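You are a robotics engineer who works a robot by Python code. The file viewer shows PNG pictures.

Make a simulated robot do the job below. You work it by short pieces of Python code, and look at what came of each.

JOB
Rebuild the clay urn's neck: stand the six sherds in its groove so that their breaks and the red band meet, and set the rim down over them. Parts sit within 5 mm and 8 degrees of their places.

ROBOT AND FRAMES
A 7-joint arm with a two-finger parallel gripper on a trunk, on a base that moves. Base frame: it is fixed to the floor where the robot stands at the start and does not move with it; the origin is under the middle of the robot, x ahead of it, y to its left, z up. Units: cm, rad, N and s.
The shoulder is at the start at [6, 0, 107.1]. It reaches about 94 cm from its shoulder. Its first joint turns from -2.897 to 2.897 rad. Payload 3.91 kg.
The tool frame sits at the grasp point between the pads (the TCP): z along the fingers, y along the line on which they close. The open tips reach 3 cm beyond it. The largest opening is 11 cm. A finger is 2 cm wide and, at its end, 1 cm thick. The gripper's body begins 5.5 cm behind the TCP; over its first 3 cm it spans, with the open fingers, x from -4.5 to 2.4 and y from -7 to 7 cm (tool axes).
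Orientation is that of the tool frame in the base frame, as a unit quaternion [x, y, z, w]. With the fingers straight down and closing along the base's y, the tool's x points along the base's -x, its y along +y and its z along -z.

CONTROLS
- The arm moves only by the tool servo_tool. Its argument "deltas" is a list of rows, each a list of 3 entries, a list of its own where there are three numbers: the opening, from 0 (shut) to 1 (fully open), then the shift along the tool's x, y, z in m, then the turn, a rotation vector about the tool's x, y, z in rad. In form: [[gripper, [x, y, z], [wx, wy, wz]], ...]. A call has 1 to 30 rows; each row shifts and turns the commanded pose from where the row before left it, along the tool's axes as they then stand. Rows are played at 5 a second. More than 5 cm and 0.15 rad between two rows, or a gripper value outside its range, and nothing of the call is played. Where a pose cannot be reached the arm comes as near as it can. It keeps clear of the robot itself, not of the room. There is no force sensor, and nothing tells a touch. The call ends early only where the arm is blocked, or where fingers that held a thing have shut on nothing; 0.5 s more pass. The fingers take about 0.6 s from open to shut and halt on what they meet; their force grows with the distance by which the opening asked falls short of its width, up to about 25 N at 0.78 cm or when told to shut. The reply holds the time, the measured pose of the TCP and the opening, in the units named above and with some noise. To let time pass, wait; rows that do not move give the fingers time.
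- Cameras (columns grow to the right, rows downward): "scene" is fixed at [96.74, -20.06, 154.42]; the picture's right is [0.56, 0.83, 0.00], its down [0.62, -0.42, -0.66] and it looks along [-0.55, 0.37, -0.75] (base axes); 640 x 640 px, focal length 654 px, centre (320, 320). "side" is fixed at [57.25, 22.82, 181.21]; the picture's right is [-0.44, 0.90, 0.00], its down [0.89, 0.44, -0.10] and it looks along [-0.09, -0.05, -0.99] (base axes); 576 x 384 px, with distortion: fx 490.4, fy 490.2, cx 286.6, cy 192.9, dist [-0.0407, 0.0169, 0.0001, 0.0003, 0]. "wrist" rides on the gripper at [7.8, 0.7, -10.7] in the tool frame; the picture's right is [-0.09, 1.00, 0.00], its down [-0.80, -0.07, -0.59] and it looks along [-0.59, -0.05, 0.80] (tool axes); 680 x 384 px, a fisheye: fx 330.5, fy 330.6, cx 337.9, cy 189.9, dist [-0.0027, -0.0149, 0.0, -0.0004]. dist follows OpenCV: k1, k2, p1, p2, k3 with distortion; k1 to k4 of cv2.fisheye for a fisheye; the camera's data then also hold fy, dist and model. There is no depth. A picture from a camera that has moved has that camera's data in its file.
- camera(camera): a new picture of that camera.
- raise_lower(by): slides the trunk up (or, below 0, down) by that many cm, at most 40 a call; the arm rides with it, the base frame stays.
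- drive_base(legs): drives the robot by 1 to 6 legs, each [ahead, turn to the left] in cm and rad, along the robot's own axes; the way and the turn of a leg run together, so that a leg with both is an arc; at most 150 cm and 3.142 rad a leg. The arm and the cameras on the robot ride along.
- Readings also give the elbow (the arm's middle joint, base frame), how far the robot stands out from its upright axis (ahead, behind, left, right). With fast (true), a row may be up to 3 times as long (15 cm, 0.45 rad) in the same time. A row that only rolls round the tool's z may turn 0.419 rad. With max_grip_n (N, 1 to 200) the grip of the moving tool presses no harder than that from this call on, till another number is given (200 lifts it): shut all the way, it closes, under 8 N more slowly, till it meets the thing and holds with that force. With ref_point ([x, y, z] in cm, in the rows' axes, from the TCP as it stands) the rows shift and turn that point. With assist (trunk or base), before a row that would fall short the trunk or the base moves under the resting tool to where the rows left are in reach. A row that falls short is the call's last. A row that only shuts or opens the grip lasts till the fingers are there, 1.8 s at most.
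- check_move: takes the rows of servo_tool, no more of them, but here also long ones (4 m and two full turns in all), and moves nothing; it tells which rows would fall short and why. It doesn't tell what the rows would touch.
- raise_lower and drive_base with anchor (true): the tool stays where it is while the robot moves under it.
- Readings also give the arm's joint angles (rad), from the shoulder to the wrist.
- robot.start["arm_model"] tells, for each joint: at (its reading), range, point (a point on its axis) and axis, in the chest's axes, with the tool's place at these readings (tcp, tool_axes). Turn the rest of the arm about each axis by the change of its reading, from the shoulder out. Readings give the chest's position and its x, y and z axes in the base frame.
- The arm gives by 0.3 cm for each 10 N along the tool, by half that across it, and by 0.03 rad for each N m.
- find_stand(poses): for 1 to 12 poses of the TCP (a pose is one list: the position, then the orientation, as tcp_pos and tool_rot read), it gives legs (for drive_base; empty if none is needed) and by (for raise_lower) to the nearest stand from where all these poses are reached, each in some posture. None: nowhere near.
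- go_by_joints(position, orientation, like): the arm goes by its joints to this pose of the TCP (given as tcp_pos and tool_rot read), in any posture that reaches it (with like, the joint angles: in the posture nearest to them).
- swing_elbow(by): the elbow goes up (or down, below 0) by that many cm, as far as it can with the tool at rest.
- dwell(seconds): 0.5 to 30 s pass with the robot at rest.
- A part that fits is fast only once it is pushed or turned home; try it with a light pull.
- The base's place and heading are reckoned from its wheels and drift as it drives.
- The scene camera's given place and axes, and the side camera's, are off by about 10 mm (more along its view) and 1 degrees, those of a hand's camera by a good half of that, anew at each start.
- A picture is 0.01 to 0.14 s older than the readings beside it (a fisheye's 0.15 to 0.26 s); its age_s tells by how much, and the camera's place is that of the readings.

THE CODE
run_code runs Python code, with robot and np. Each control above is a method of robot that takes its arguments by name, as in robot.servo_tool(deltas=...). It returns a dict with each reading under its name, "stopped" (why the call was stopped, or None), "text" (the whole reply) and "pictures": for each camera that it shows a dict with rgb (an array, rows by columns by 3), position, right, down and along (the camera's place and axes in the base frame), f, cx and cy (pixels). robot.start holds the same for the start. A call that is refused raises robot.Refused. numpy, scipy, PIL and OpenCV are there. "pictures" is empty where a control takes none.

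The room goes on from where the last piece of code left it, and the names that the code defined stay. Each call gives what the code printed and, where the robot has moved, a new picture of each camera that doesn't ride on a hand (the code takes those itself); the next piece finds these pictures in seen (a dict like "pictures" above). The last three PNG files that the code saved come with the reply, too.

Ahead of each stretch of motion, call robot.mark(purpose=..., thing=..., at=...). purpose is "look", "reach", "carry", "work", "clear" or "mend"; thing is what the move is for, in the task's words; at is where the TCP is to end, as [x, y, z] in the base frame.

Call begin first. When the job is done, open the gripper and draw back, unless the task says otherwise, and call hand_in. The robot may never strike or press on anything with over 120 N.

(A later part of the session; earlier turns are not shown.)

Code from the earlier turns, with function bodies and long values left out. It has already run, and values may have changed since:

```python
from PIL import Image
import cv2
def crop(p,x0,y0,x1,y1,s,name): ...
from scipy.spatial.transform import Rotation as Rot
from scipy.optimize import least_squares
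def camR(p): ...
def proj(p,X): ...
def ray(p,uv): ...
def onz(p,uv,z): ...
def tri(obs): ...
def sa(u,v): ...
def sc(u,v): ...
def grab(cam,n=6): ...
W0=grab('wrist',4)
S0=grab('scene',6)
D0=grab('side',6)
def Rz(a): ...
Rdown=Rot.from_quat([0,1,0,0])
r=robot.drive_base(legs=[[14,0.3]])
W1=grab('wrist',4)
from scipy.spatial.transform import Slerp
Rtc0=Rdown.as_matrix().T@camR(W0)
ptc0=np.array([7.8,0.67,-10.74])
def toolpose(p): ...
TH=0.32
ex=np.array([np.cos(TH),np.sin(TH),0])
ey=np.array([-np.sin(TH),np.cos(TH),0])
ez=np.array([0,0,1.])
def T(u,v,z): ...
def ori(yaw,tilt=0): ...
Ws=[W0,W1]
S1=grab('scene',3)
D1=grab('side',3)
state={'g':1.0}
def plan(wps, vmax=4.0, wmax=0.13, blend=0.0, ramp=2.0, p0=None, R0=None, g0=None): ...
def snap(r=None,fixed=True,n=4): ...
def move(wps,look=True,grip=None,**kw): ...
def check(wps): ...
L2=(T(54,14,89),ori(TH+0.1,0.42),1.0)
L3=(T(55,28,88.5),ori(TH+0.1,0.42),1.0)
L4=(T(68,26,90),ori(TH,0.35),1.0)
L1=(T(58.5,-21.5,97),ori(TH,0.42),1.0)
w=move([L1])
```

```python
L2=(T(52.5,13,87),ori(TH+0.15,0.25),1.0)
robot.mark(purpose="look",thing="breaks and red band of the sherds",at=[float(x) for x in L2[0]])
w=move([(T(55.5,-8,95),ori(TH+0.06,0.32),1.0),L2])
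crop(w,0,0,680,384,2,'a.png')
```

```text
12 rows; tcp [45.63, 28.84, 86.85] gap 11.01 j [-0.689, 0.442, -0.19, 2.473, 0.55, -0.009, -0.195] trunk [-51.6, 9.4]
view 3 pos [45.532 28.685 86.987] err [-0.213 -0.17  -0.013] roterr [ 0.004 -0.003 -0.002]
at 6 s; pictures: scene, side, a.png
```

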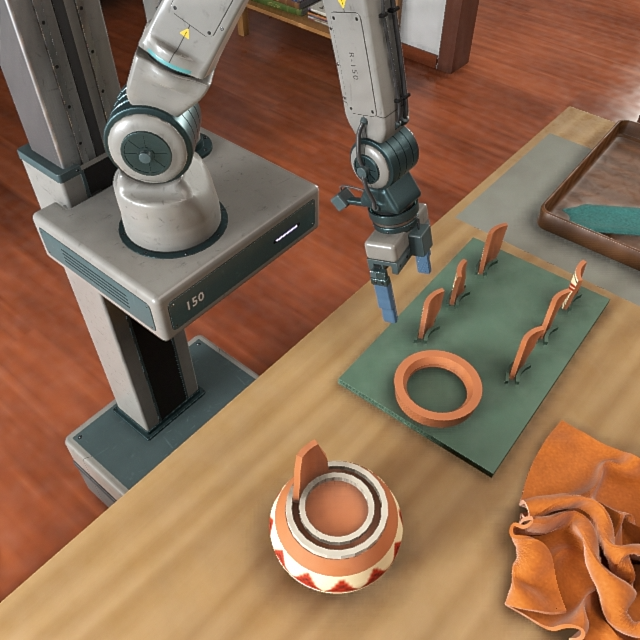

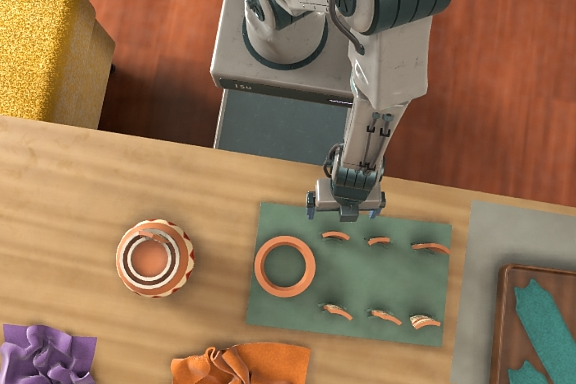

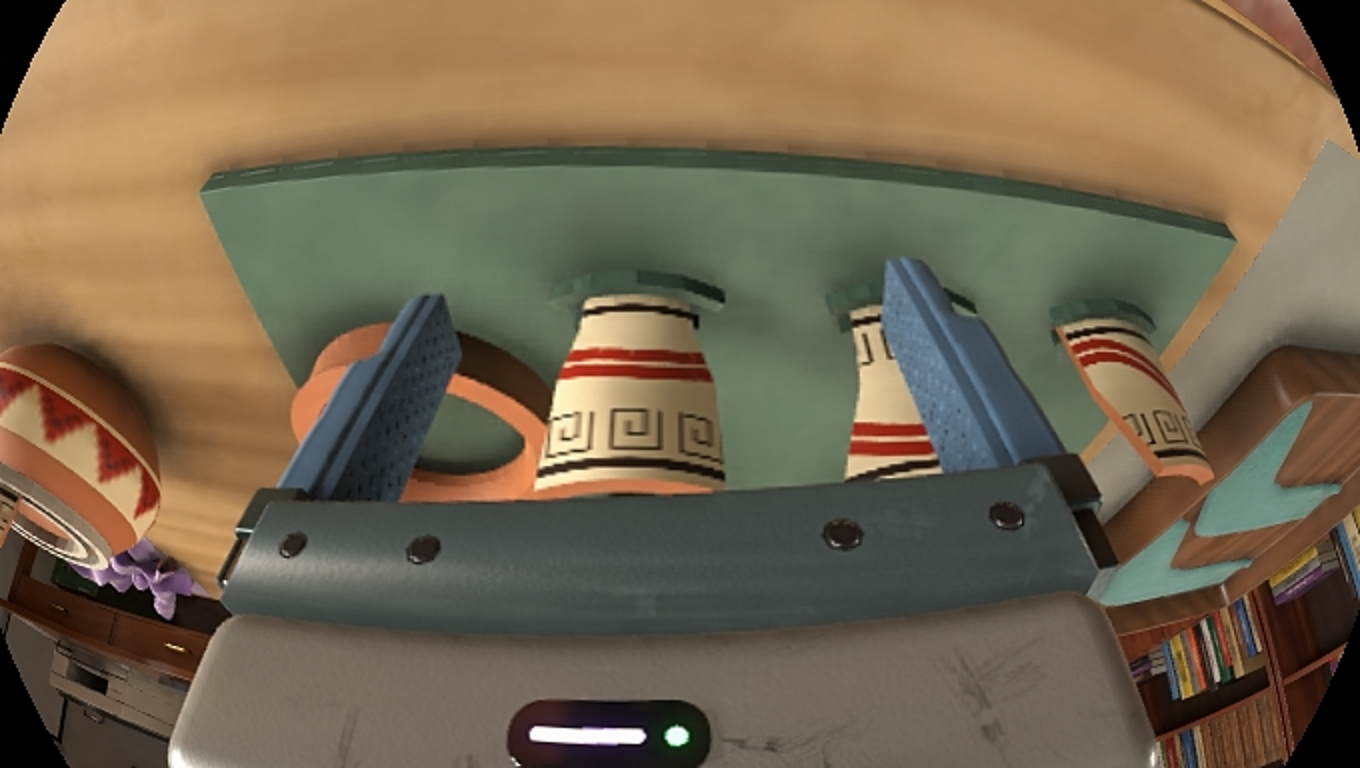

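```python
L3=(T(56,27,90),ori(TH+0.15,0.32),1.0)
robot.mark(purpose="look",thing="breaks and red band of the sherds",at=[float(x) for x in L3[0]])
w=move([L3])
crop(w,0,0,680,384,2,'a.png')
```

```text
6 rows; tcp [44.6, 43.1, 89.92] gap 11.01 j [-1.297, 0.588, -0.614, 2.155, 0.569, 0.258, 0.106] trunk [-51.6, 9.4]
view 4 pos [44.738 43.007 89.982] err [ 0.074 -0.238 -0.018] roterr [ 0.     0.001 -0.004]
at 8 s; pictures: scene, side, a.png
```

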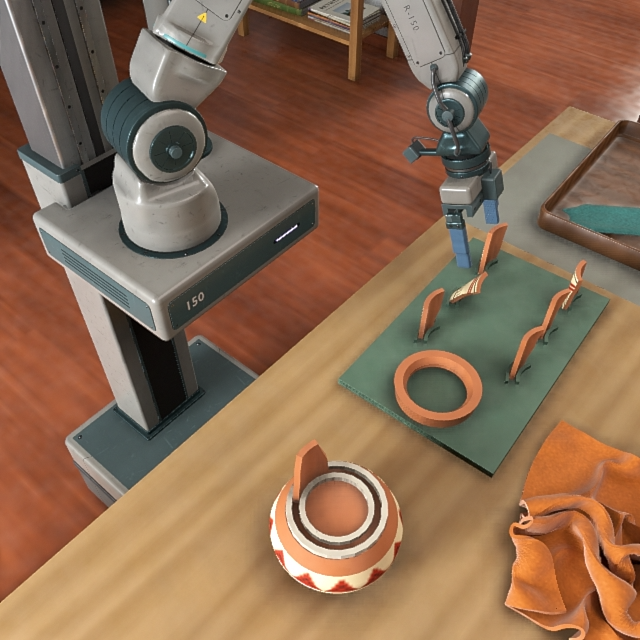

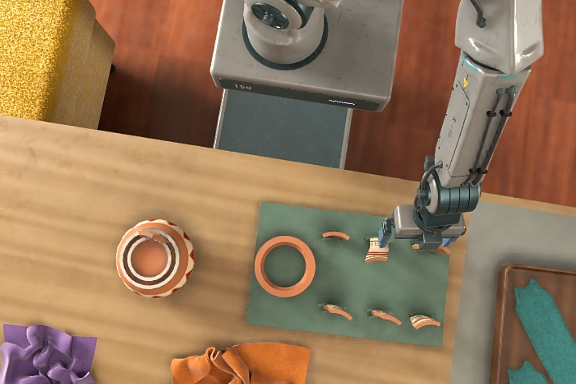

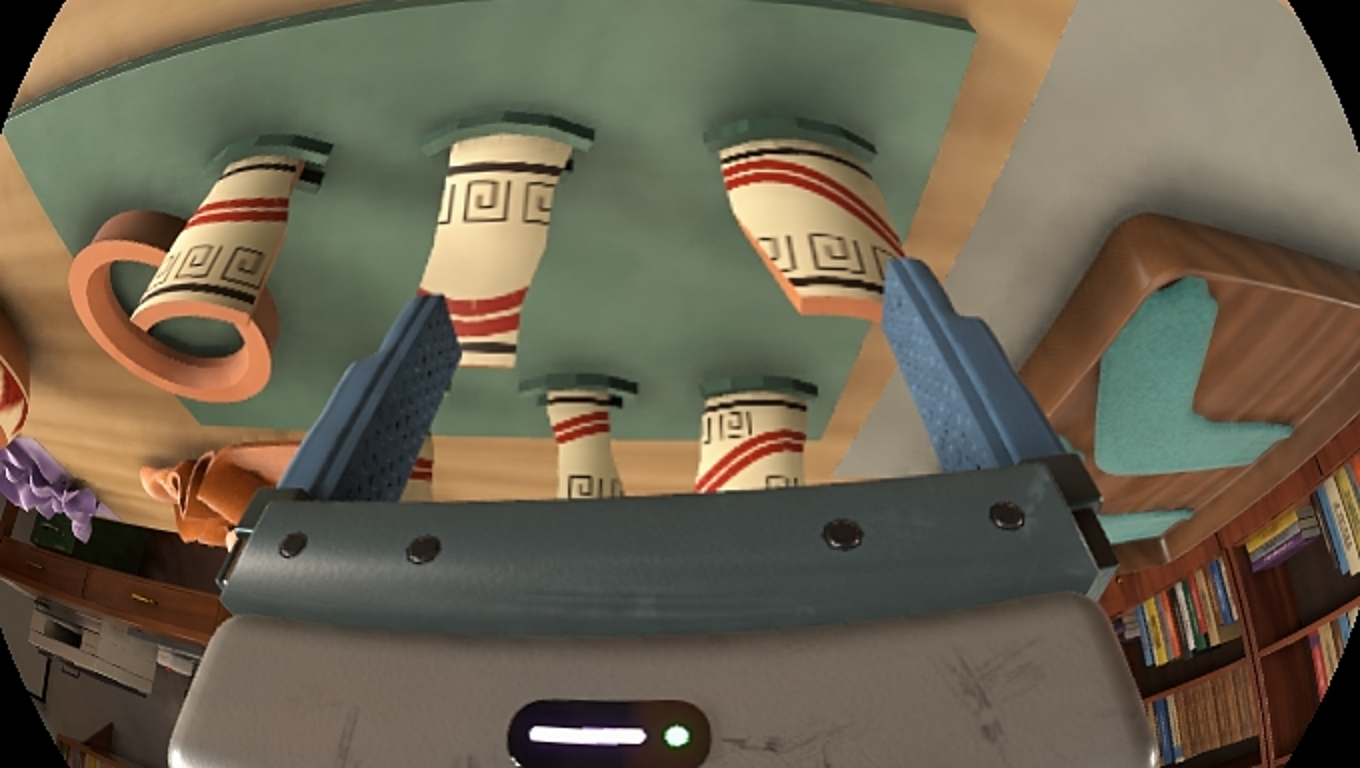

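```python
w=Ws[4]
Sx=grab('scene',4); Dx=grab('side',4); Wx=grab('wrist',4)
print(np.abs(Wx['f32']-w['f32']).mean(), Wx['position'],w['position'])
crop(Sx,400,200,540,360,7,'a.png')
crop(Dx,310,200,470,345,7,'b.png')
crop(Wx,190,40,470,255,5,'c.png')
```

```text
6.505254 [34.81 38.76 97.73] [34.81 38.76 97.73]
at 8 s; pictures: a.png, b.png, c.png
```

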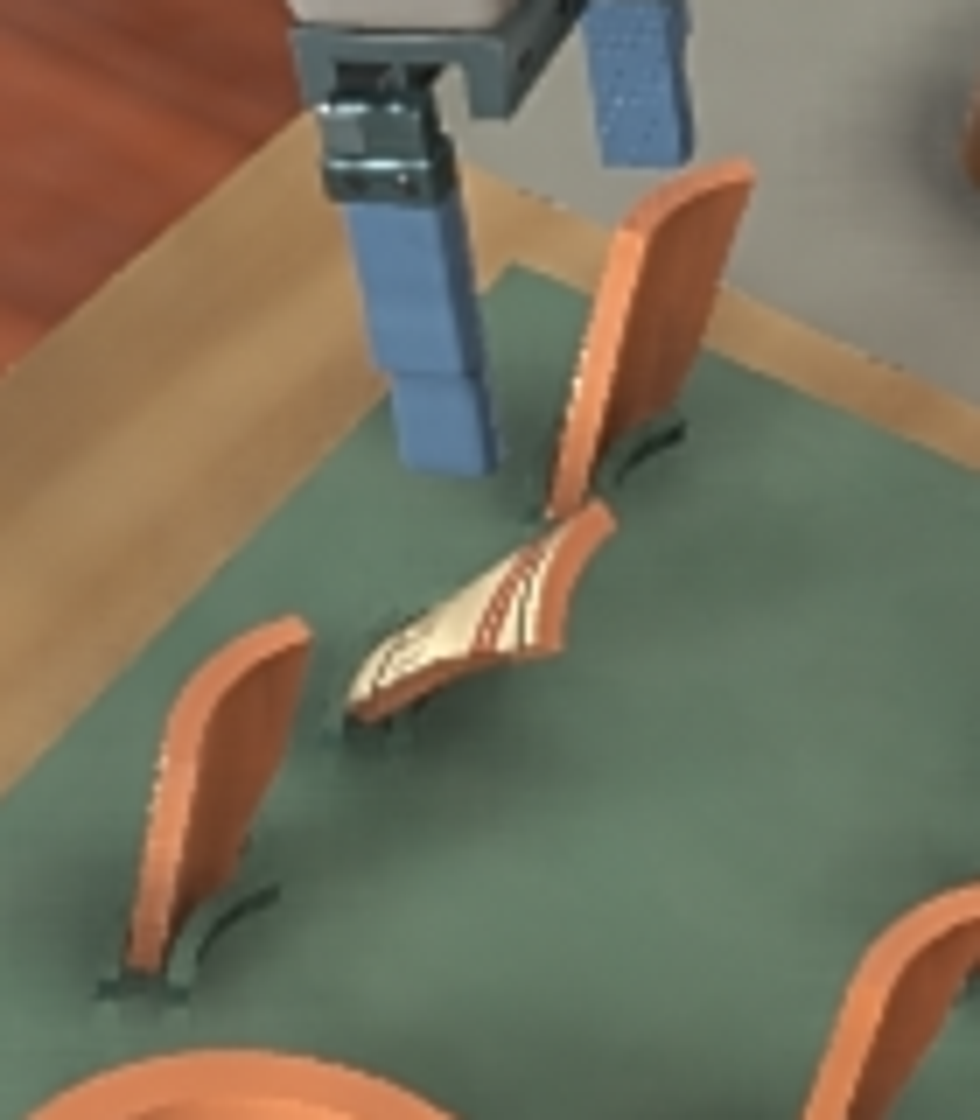

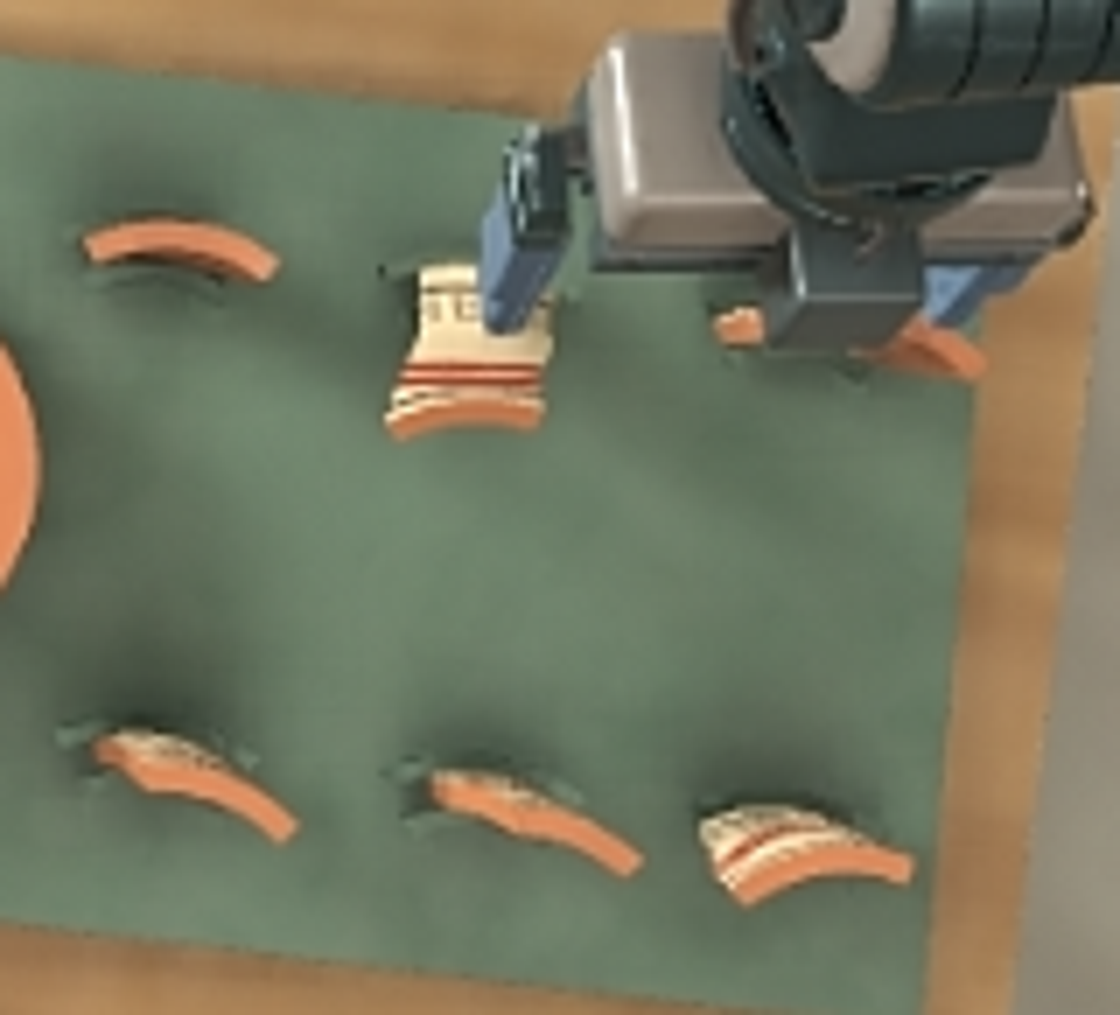

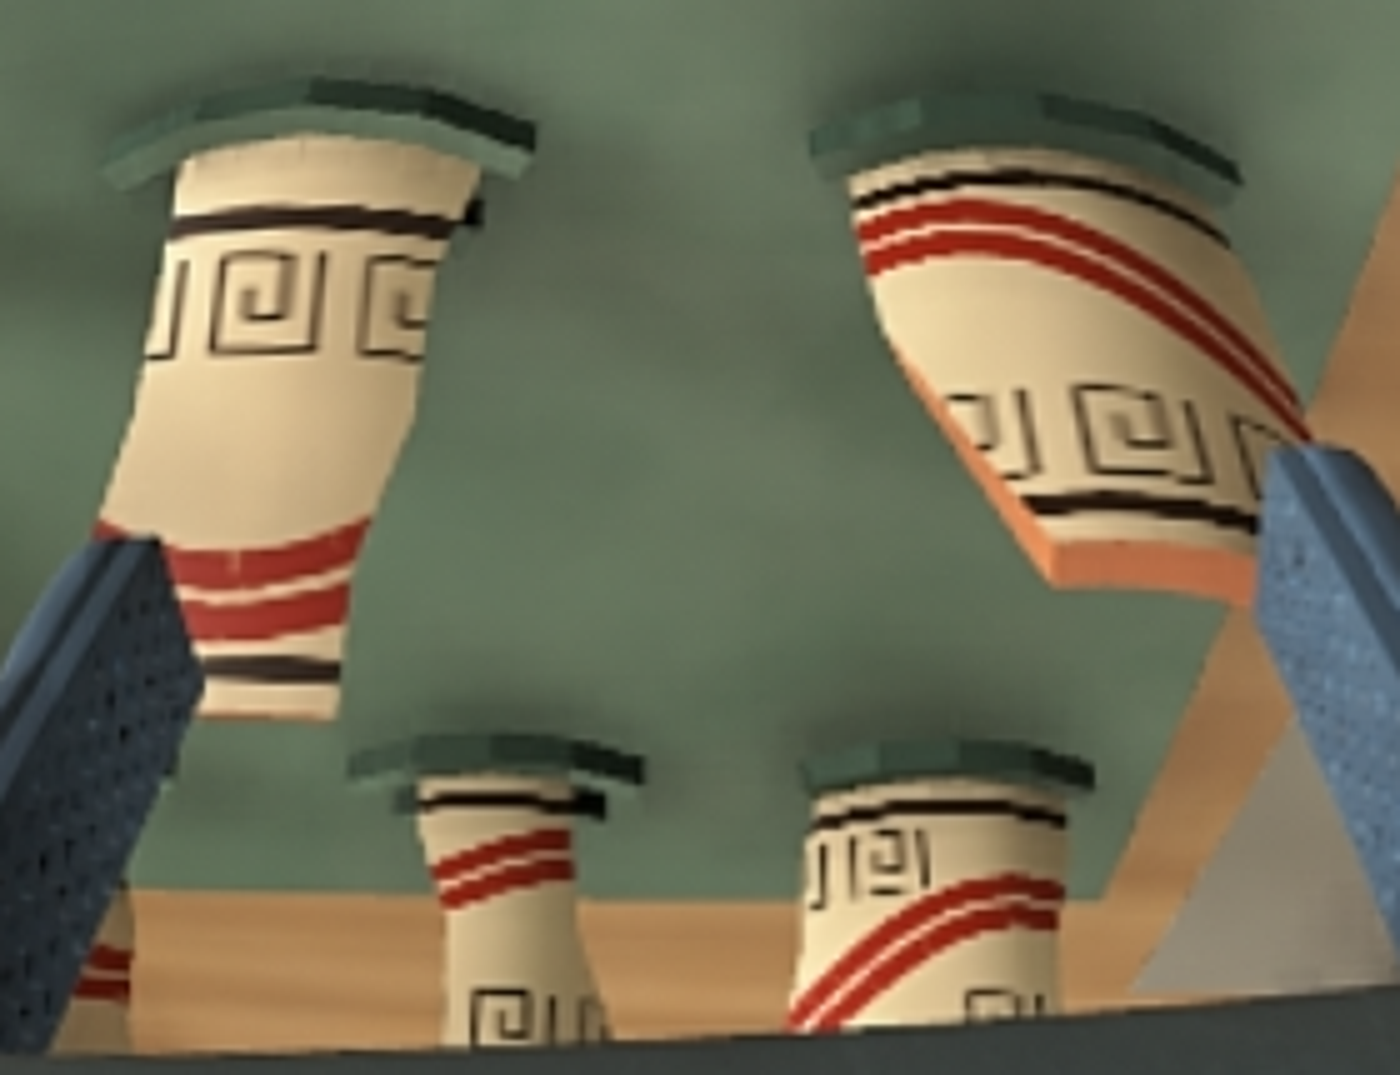

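```python
from PIL import ImageDraw
def tiles(items,name,half=14,s=10,cols=5):
    n=len(items); W=2*half*s; rows=(n+cols-1)//cols
    im=Image.new('RGB',(cols*(W+4),rows*(W+4)))
    for i,(p,uv,lab) in enumerate(items):
        u,v=uv
        M=np.array([[1/s,0,u-half+0.5/s],[0,1/s,v-half+0.5/s]])
        t=cv2.warpAffine(p['rgb'],M,(W,W),flags=cv2.INTER_CUBIC|cv2.WARP_INVERSE_MAP)
        t=Image.fromarray(t); d=ImageDraw.Draw(t); c=W/2
        for a,b in [((c-12,c),(c-4,c)),((c+4,c),(c+12,c)),((c,c-12),(c,c-4)),((c,c+4),(c,c+12))]: d.line([a,b],fill=(0,255,255))
        d.text((3,3),f"{lab} {u:.1f},{v:.1f}",fill=(255,255,0))
        im.paste(t,((i%cols)*(W+4),(i//cols)*(W+4)))
    im.save(name)
w=Ws[3]; pp,RR=toolpose(w)
for x in (1,-1):
    for y in (-5.5,5.5): print(x,y,proj(w,pp+RR.apply([x,y,3])))
crop(Ws[0],130,130,250,260,8,'a.png')
crop(Ws[1],425,115,545,245,8,'b.png')
crop(Ws[3],255,125,500,255,6,'c.png')
```

```text
1 -5.5 [[224.432 142.591]]
1 5.5 [[452.048 124.783]]
-1 -5.5 [[234.456 176.184]]
-1 5.5 [[448.534 160.471]]
at 8 s; pictures: a.png, b.png, c.png
```

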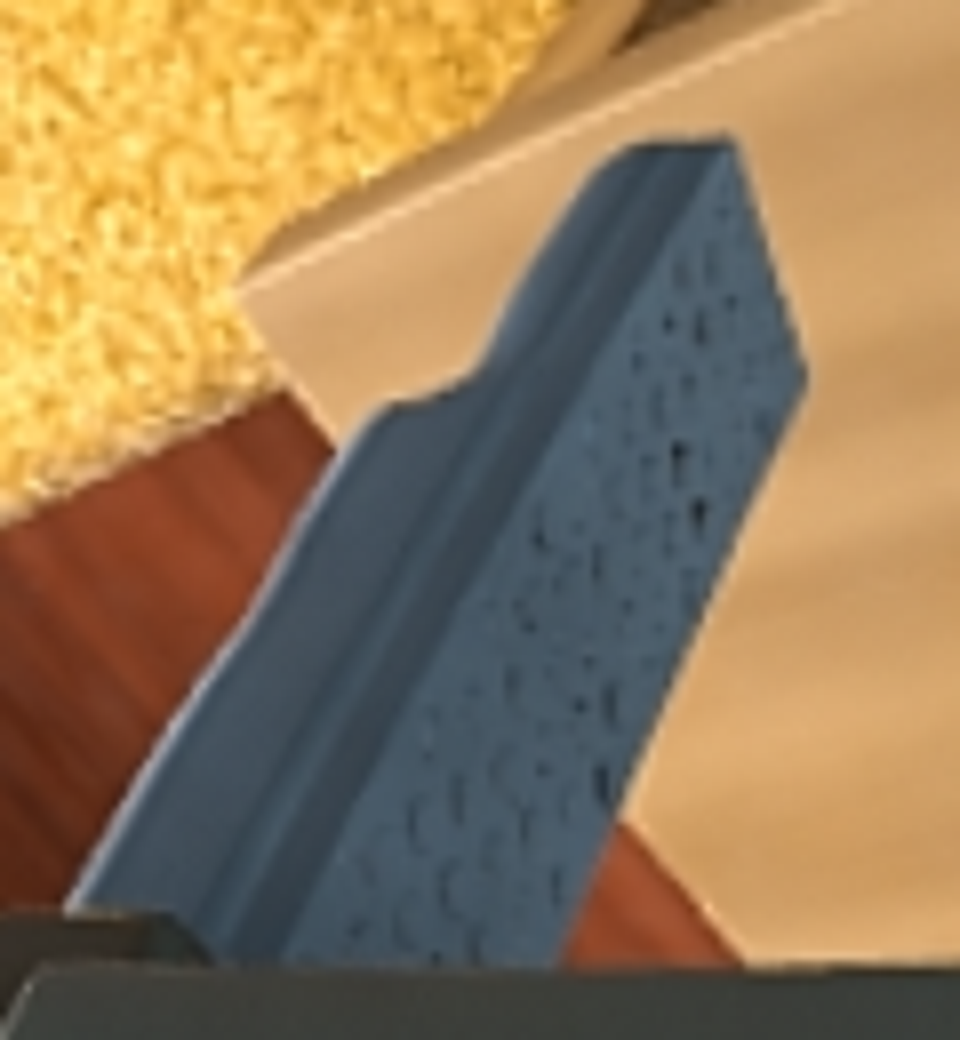

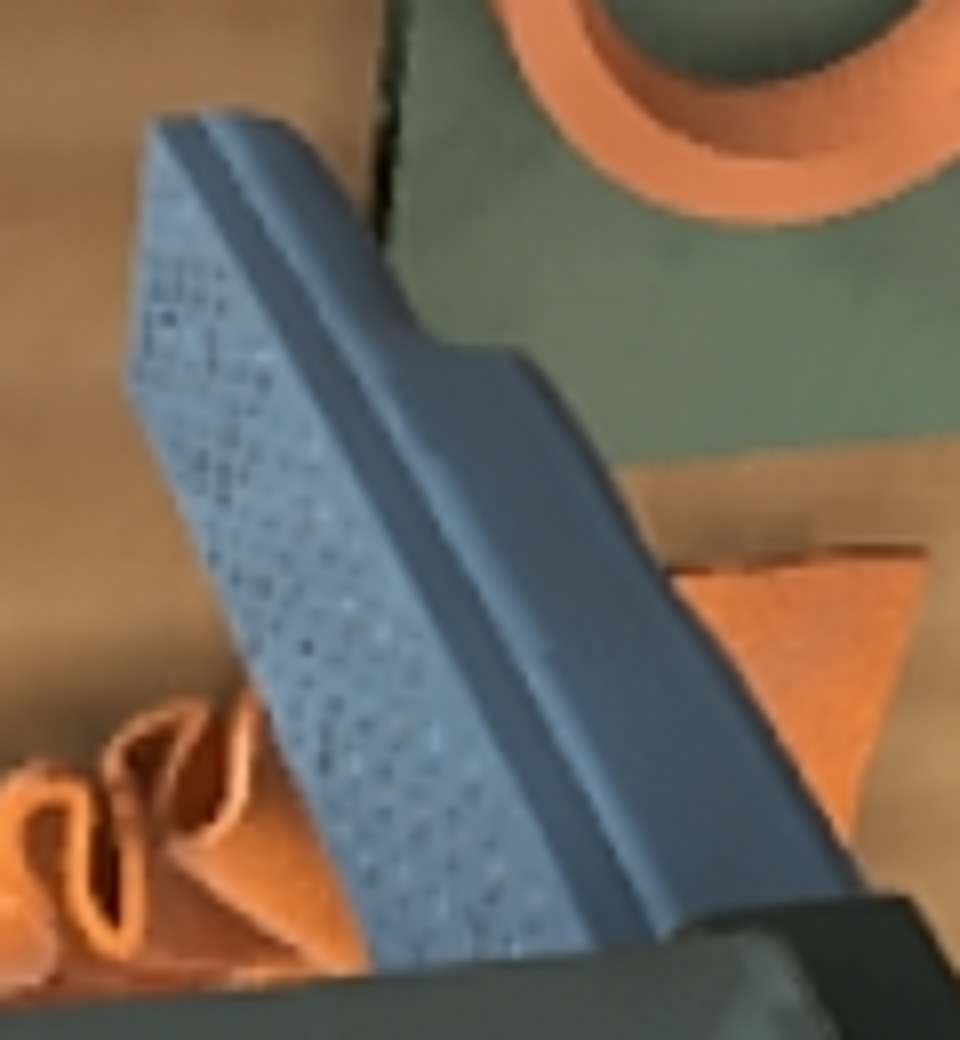

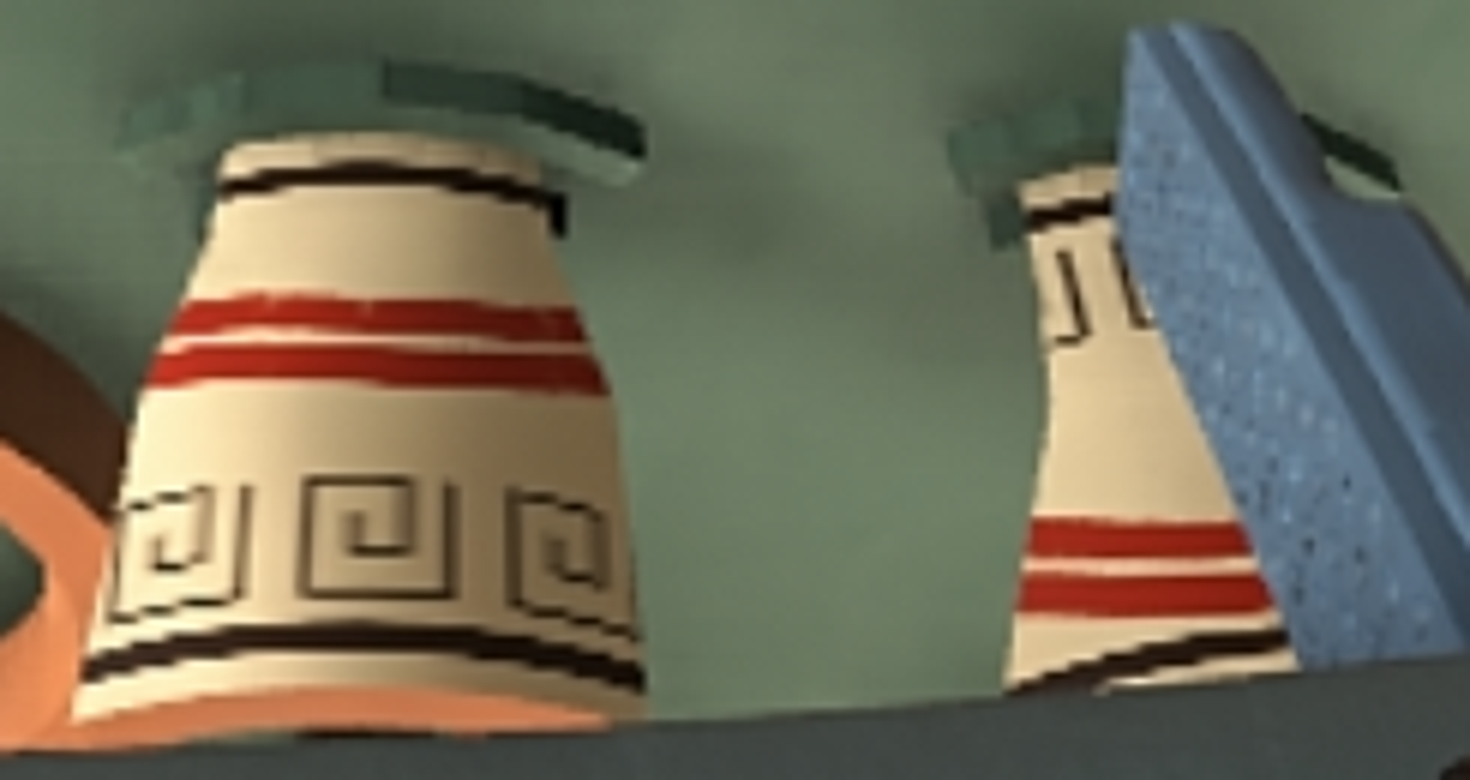

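```python
def h(u,v): return (u/2-.5,v/2-.5)
def cr(x0,y0,s): return lambda u,v:(x0+u/s-.5,y0+v/s-.5)
sb=cr(250,420,6); db=cr(105,205,10); w2=cr(220,80,6); w3=cr(255,125,6); w4=cr(190,40,5); s4=cr(400,200,7); d4=cr(310,200,7)
obs={
'M1':[('S',(337.5,379)),('D',sc(105,60)),(3,h(200,192))],
'M2':[('S',sa(468,188)),('D',sc(1059,177)),(3,h(1238,240)),(4,h(977,34))],
'M3':[('S',sa(1146,495)),('D',sc(1008,785)),(4,w4(1103,900))],
'M4':[('S',(492,473)),('D',sc(30,667)),(2,h(987,261)),(4,h(197,425))],
'stubRo':[('S',sb(278,210)),('D',db(340,257)),(2,w2(507,532))],
'stubRi':[('S',sb(312,224)),('D',db(340,295)),(2,w2(531,576))],
'stubLo':[('S',sb(390,114)),('D',db(485,292)),(2,w2(810,530))],
'stubLi':[('S',sb(409,146)),('D',db(468,327)),(2,w2(785,574))],
'CRo':[('S',s4(616,228)),(4,w4(1053,541))],
'CRi':[('S',s4(641,235)),(4,w4(1051,585))],
'ARo':[('S',s4(169,722)),('D',d4(81,239)),(3,w3(72,722)),(4,h(131,318))],
'ALo':[('S',s4(297,614)),('D',d4(281,260)),(4,h(251,313))],
}
toolobs=[(0,(1,-1),(221.1,146.6)),(0,(-1,-1),(230.5,176.75)),(0,(1,1),(443.25,129.25)),(0,(-1,1),(440.4,163.0))]
def setcam(p,pos,R):
    q={k:p[k] for k in ('f','cx','cy','fy','dist','model','rgb','f32') if k in p}
    q['position']=pos; q['right'],q['down'],q['along']=R.T; return q
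def fixcam(p,d): return setcam(p,p['position']+d[:3],Rot.from_rotvec(d[3:]).as_matrix()@camR(p))
def tp(i,prm):
    w=Ws[i]
    if 'tp' not in w: w['tp']=toolpose(w)
    pp,RR=w['tp']; e=prm.get('e%d'%i)
    if e is not None: pp=pp+e[:3]; RR=Rot.from_rotvec(e[3:])*RR
    return pp,RR
def getcam(v,prm):
    if isinstance(v,str):
        i=int(v[1:]) if len(v)>1 else 0
        return fixcam(Ws[i][v[0]],prm[v[0]])
    pp,RR=tp(v,prm); d=prm['W']
    return setcam(Ws[v],pp+RR.apply(ptc0+d[:3]),RR.as_matrix()@Rot.from_rotvec(d[3:]).as_matrix()@Rtc0)
def solve(prm,keys,resf,prior,**kw):
    sz=[np.size(prm[k]) for k in keys]; ix=np.r_[0,np.cumsum(sz)]
    def un(x):
        q=dict(prm)
        for j,k in enumerate(keys): q[k]=x[ix[j]:ix[j+1]].copy()
        return q
    def f(x):
        q=un(x); r=[resf(q)]
        for k in keys:
            if k in prior: r.append((q[k]-prior[k][0])/prior[k][1])
        return np.concatenate(r)
    s=least_squares(f,np.concatenate([np.atleast_1d(prm[k]) for k in keys]).astype(float),x_scale='jac',**kw)
    try: sd=un(np.sqrt(np.diag(np.linalg.pinv(s.jac.T@s.jac))))
    except Exception: sd=None
    return un(s.x),sd,s
prm={'S':np.zeros(6),'D':np.zeros(6),'W':np.zeros(6),'pad':np.array([0.95,3.0])}
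prior={'S':(0,np.array([1,1,1,.015,.015,.015])),'D':(0,np.array([1,1,1.5,.015,.015,.015])),'W':(0,np.array([.5,.5,.5,.01,.01,.01])),'pad':(np.array([.97,3.0]),np.array([.05,.05]))}
for i in range(200): prior['e%d'%i]=(0,np.array([.04,.04,.04,.001,.001,.001]))
prior['e0']=(0,np.array([.5,.5,.05,.001,.001,.02]))
for i in range(5): prm['e%d'%i]=np.zeros(6)
for k,o in obs.items(): prm[k]=tri([(getcam(v,prm),uv) for v,uv in o])[0]
def res0(q):
    cams={v:getcam(v,q) for v in ['S','D',0,1,2,3,4]}; r=[]
    for k,o in obs.items():
        for v,uv in o: r.append((proj(cams[v],q[k])[0]-uv)/0.5)
    pp,RR=tp(0,q)
    for v,(a,b),uv in toolobs: r.append((proj(cams[0],pp+RR.apply([a*q['pad'][0],b*5.505,q['pad'][1]]))[0]-uv)/0.5)
    return np.concatenate(r)
prm,sd,s=solve(prm,list(prm.keys()),res0,prior)
for k in prm: print(k,prm[k],sd[k])
print(res0(prm).reshape(-1,2).T*.5)
```

```text
S [-0.162 -1.127 -0.68   0.019  0.009  0.005] [0.428 0.186 0.431 0.004 0.005 0.004]
D [-0.017  0.361 -0.363 -0.012  0.01  -0.01 ] [0.59  0.575 0.21  0.006 0.006 0.004]
W [ 0.254  0.664 -0.231  0.016  0.001  0.006] [0.089 0.061 0.078 0.003 0.006 0.002]
pad [0.947 2.996] [0.014 0.05 ]
e0 [ 0. -0.  0.  0. -0.  0.] [0.5   0.5   0.05  0.001 0.001 0.02 ]
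e1 [ 0. -0.  0.  0.  0.  0.] [0.04  0.04  0.04  0.001 0.001 0.001]
e2 [ 0.006 -0.011  0.004  0.    -0.    -0.   ] [0.039 0.039 0.039 0.001 0.001 0.001]
e3 [ 0.041  0.043  0.024 -0.    -0.    -0.001] [0.035 0.034 0.034 0.001 0.001 0.001]
e4 [-0.047 -0.031 -0.026 -0.     0.001  0.001] [0.036 0.037 0.036 0.001 0.001 0.001]
M1 [50.775 13.348 78.979] [0.101 0.062 0.11 ]
M2 [37.928 51.216 78.907] [0.077 0.113 0.149]
M3 [61.426 59.042 79.134] [0.128 0.111 0.193]
M4 [74.152 21.07  79.312] [0.11  0.115 0.147]
stubRo [65.584 -2.789 93.73 ] [0.16  0.052 0.118]
stubRi [66.181 -2.471 93.8  ] [0.161 0.053 0.115]
stubLo [65.015 -0.082 93.729] [0.148 0.06  0.114]
stubLi [65.748 -0.13  93.751] [0.15  0.06  0.112]
CRo [44.377 46.705 86.634] [0.093 0.082 0.113]
CRi [44.913 46.973 86.706] [0.094 0.082 0.112]
ARo [51.418 27.291 86.888] [0.075 0.041 0.075]
ALo [49.954 32.243 86.67 ] [0.079 0.053 0.081]
[[ 0.142  0.255 -0.353 -0.637  0.156 -0.798  0.409  0.25  -0.077 -0.068 -0.157 -0.805  0.201  0.775  0.04  -0.12   0.009 -0.007 -0.205  0.066 -0.023
   0.214 -0.104  0.229 -0.23  -0.166  0.445 -0.13   0.547 -0.168 -1.062  1.398  0.64  -0.511  0.151 -0.565  0.023 -0.082  0.145 -0.109  0.094]
 [-0.162  1.023 -0.29  -0.201  0.078  0.441 -0.238 -0.131 -0.177 -0.099  0.065 -0.791  0.545 -0.21  -0.035 -0.002 -0.024 -0.001 -0.021 -0.022 -0.11
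   0.191 -0.007 -0.389  0.29  -0.147 -0.399 -0.149 -0.512 -0.191  2.396 -0.926  0.392  0.315 -0.489  0.344 -0.152 -0.048  0.527 -0.02  -0.475]]
at 8 s; pictures: none, as the robot has not moved
```

```python
L4=(T(66,23.5,94),ori(TH+0.08,0.52),1.0)
wp=[(T(55.6,27,93.5),ori(TH+0.15,0.34),1.0),L4]
check(wp)
robot.mark(purpose="look",thing="breaks and red band of the sherds",at=[float(x) for x in L4[0]])
w=move(wp,vmax=2.5)
crop(w,0,0,680,384,2,'a.png')
```

```text
every row is in reach
8 rows; tcp [55.53, 43.0, 93.81] gap 11.01 j [-1.182, 0.6, -0.679, 2.054, 0.555, 0.168, 0.044] trunk [-51.6, 9.4]
view 5 pos [55.366 43.069 94.006] err [0.108 0.    0.006] roterr [-0.001  0.     0.001]
at 10 s; pictures: scene, side, a.png
```

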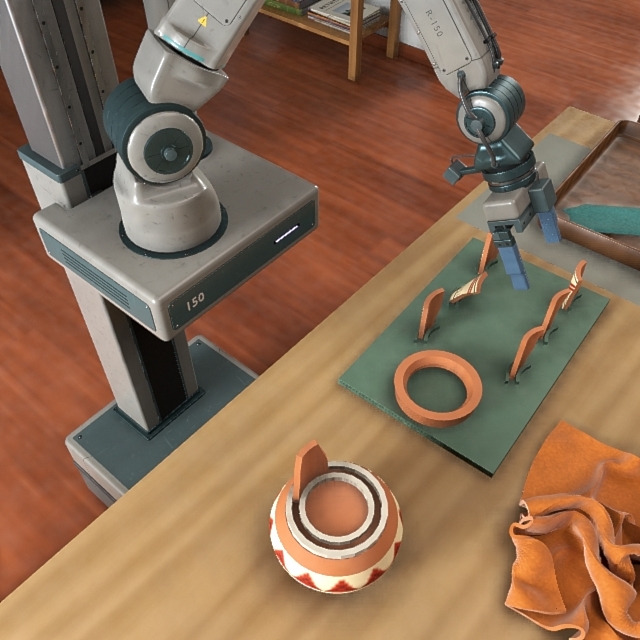

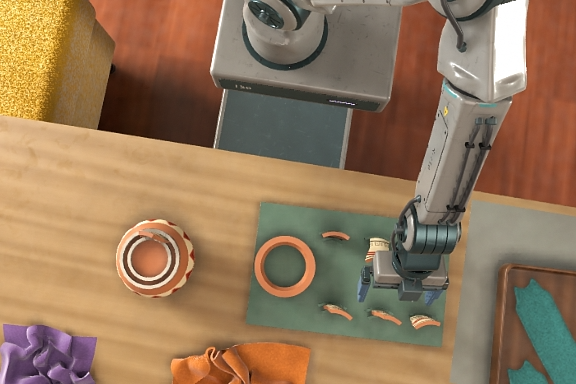

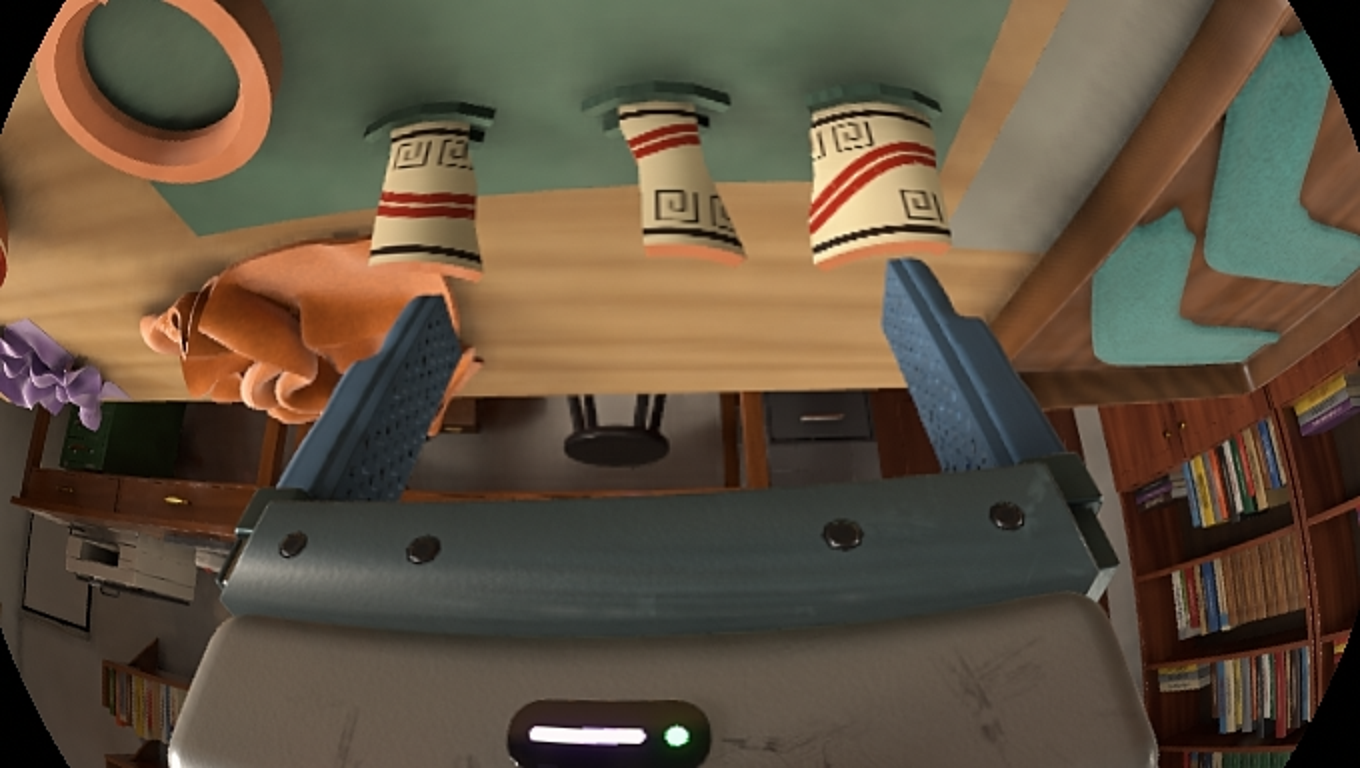

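```python
crop(Ws[5],170,30,490,150,5,'a.png')
crop(Ws[4],20,50,180,210,7,'b.png')
crop(Ws[1],250,50,410,205,7,'c.png')
AM=robot.start['arm_model']
def fk(j,r):
    R=np.eye(3); t=np.zeros(3); pts=[]
    for a,a0,p,ax in zip(j,AM['at'],AM['point'],AM['axis']):
        p=np.array(p); ax=np.array(ax)/np.linalg.norm(ax); Q=Rot.from_rotvec(ax*(a-a0)).as_matrix()
        pts.append(R@p+t); t=R@(p-Q@p)+t; R=R@Q
    C=np.array(r['chest axes']).T; c=np.array(r['chest position'])
    return C@(R@np.array(AM['tcp'])+t)+c, C@R@np.array(AM['tool_axes']).T, np.array(pts)@C.T+c
for w in Ws[1:]:
    print(fk(w['r']['joint angles'],w['r'])[0],w['tcp'],toolpose(w)[0],w['r']['chest position'],(Rot.from_quat(w['q'])*toolpose(w)[1].inv()).as_rotvec())
```

```text
[ 61.48   -1.005 105.864] [ 61.5   -1.08 105.91] [ 61.483  -0.95  105.998] [13.89, 1.98, 107.03] [ 0.001  0.001 -0.   ]
[62.171 -2.099 96.861] [62.18 -2.07 96.82] [62.128 -2.127 96.936] [13.85, 1.93, 107.04] [ 0.001 -0.004  0.   ]
[45.57  28.835 86.87 ] [45.63 28.84 86.85] [45.532 28.685 86.987] [13.77, 2.03, 107.01] [-0.001  0.    -0.   ]
[44.648 43.143 89.841] [44.6  43.1  89.92] [44.738 43.007 89.982] [13.78, 2.01, 107.01] [ 0.003 -0.002  0.001]
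[55.327 42.991 93.816] [55.53 43.   93.81] [55.366 43.069 94.006] [13.89, 1.94, 106.97] [ 0.001 -0.002  0.001]
at 10 s; pictures: a.png, b.png, c.png
```

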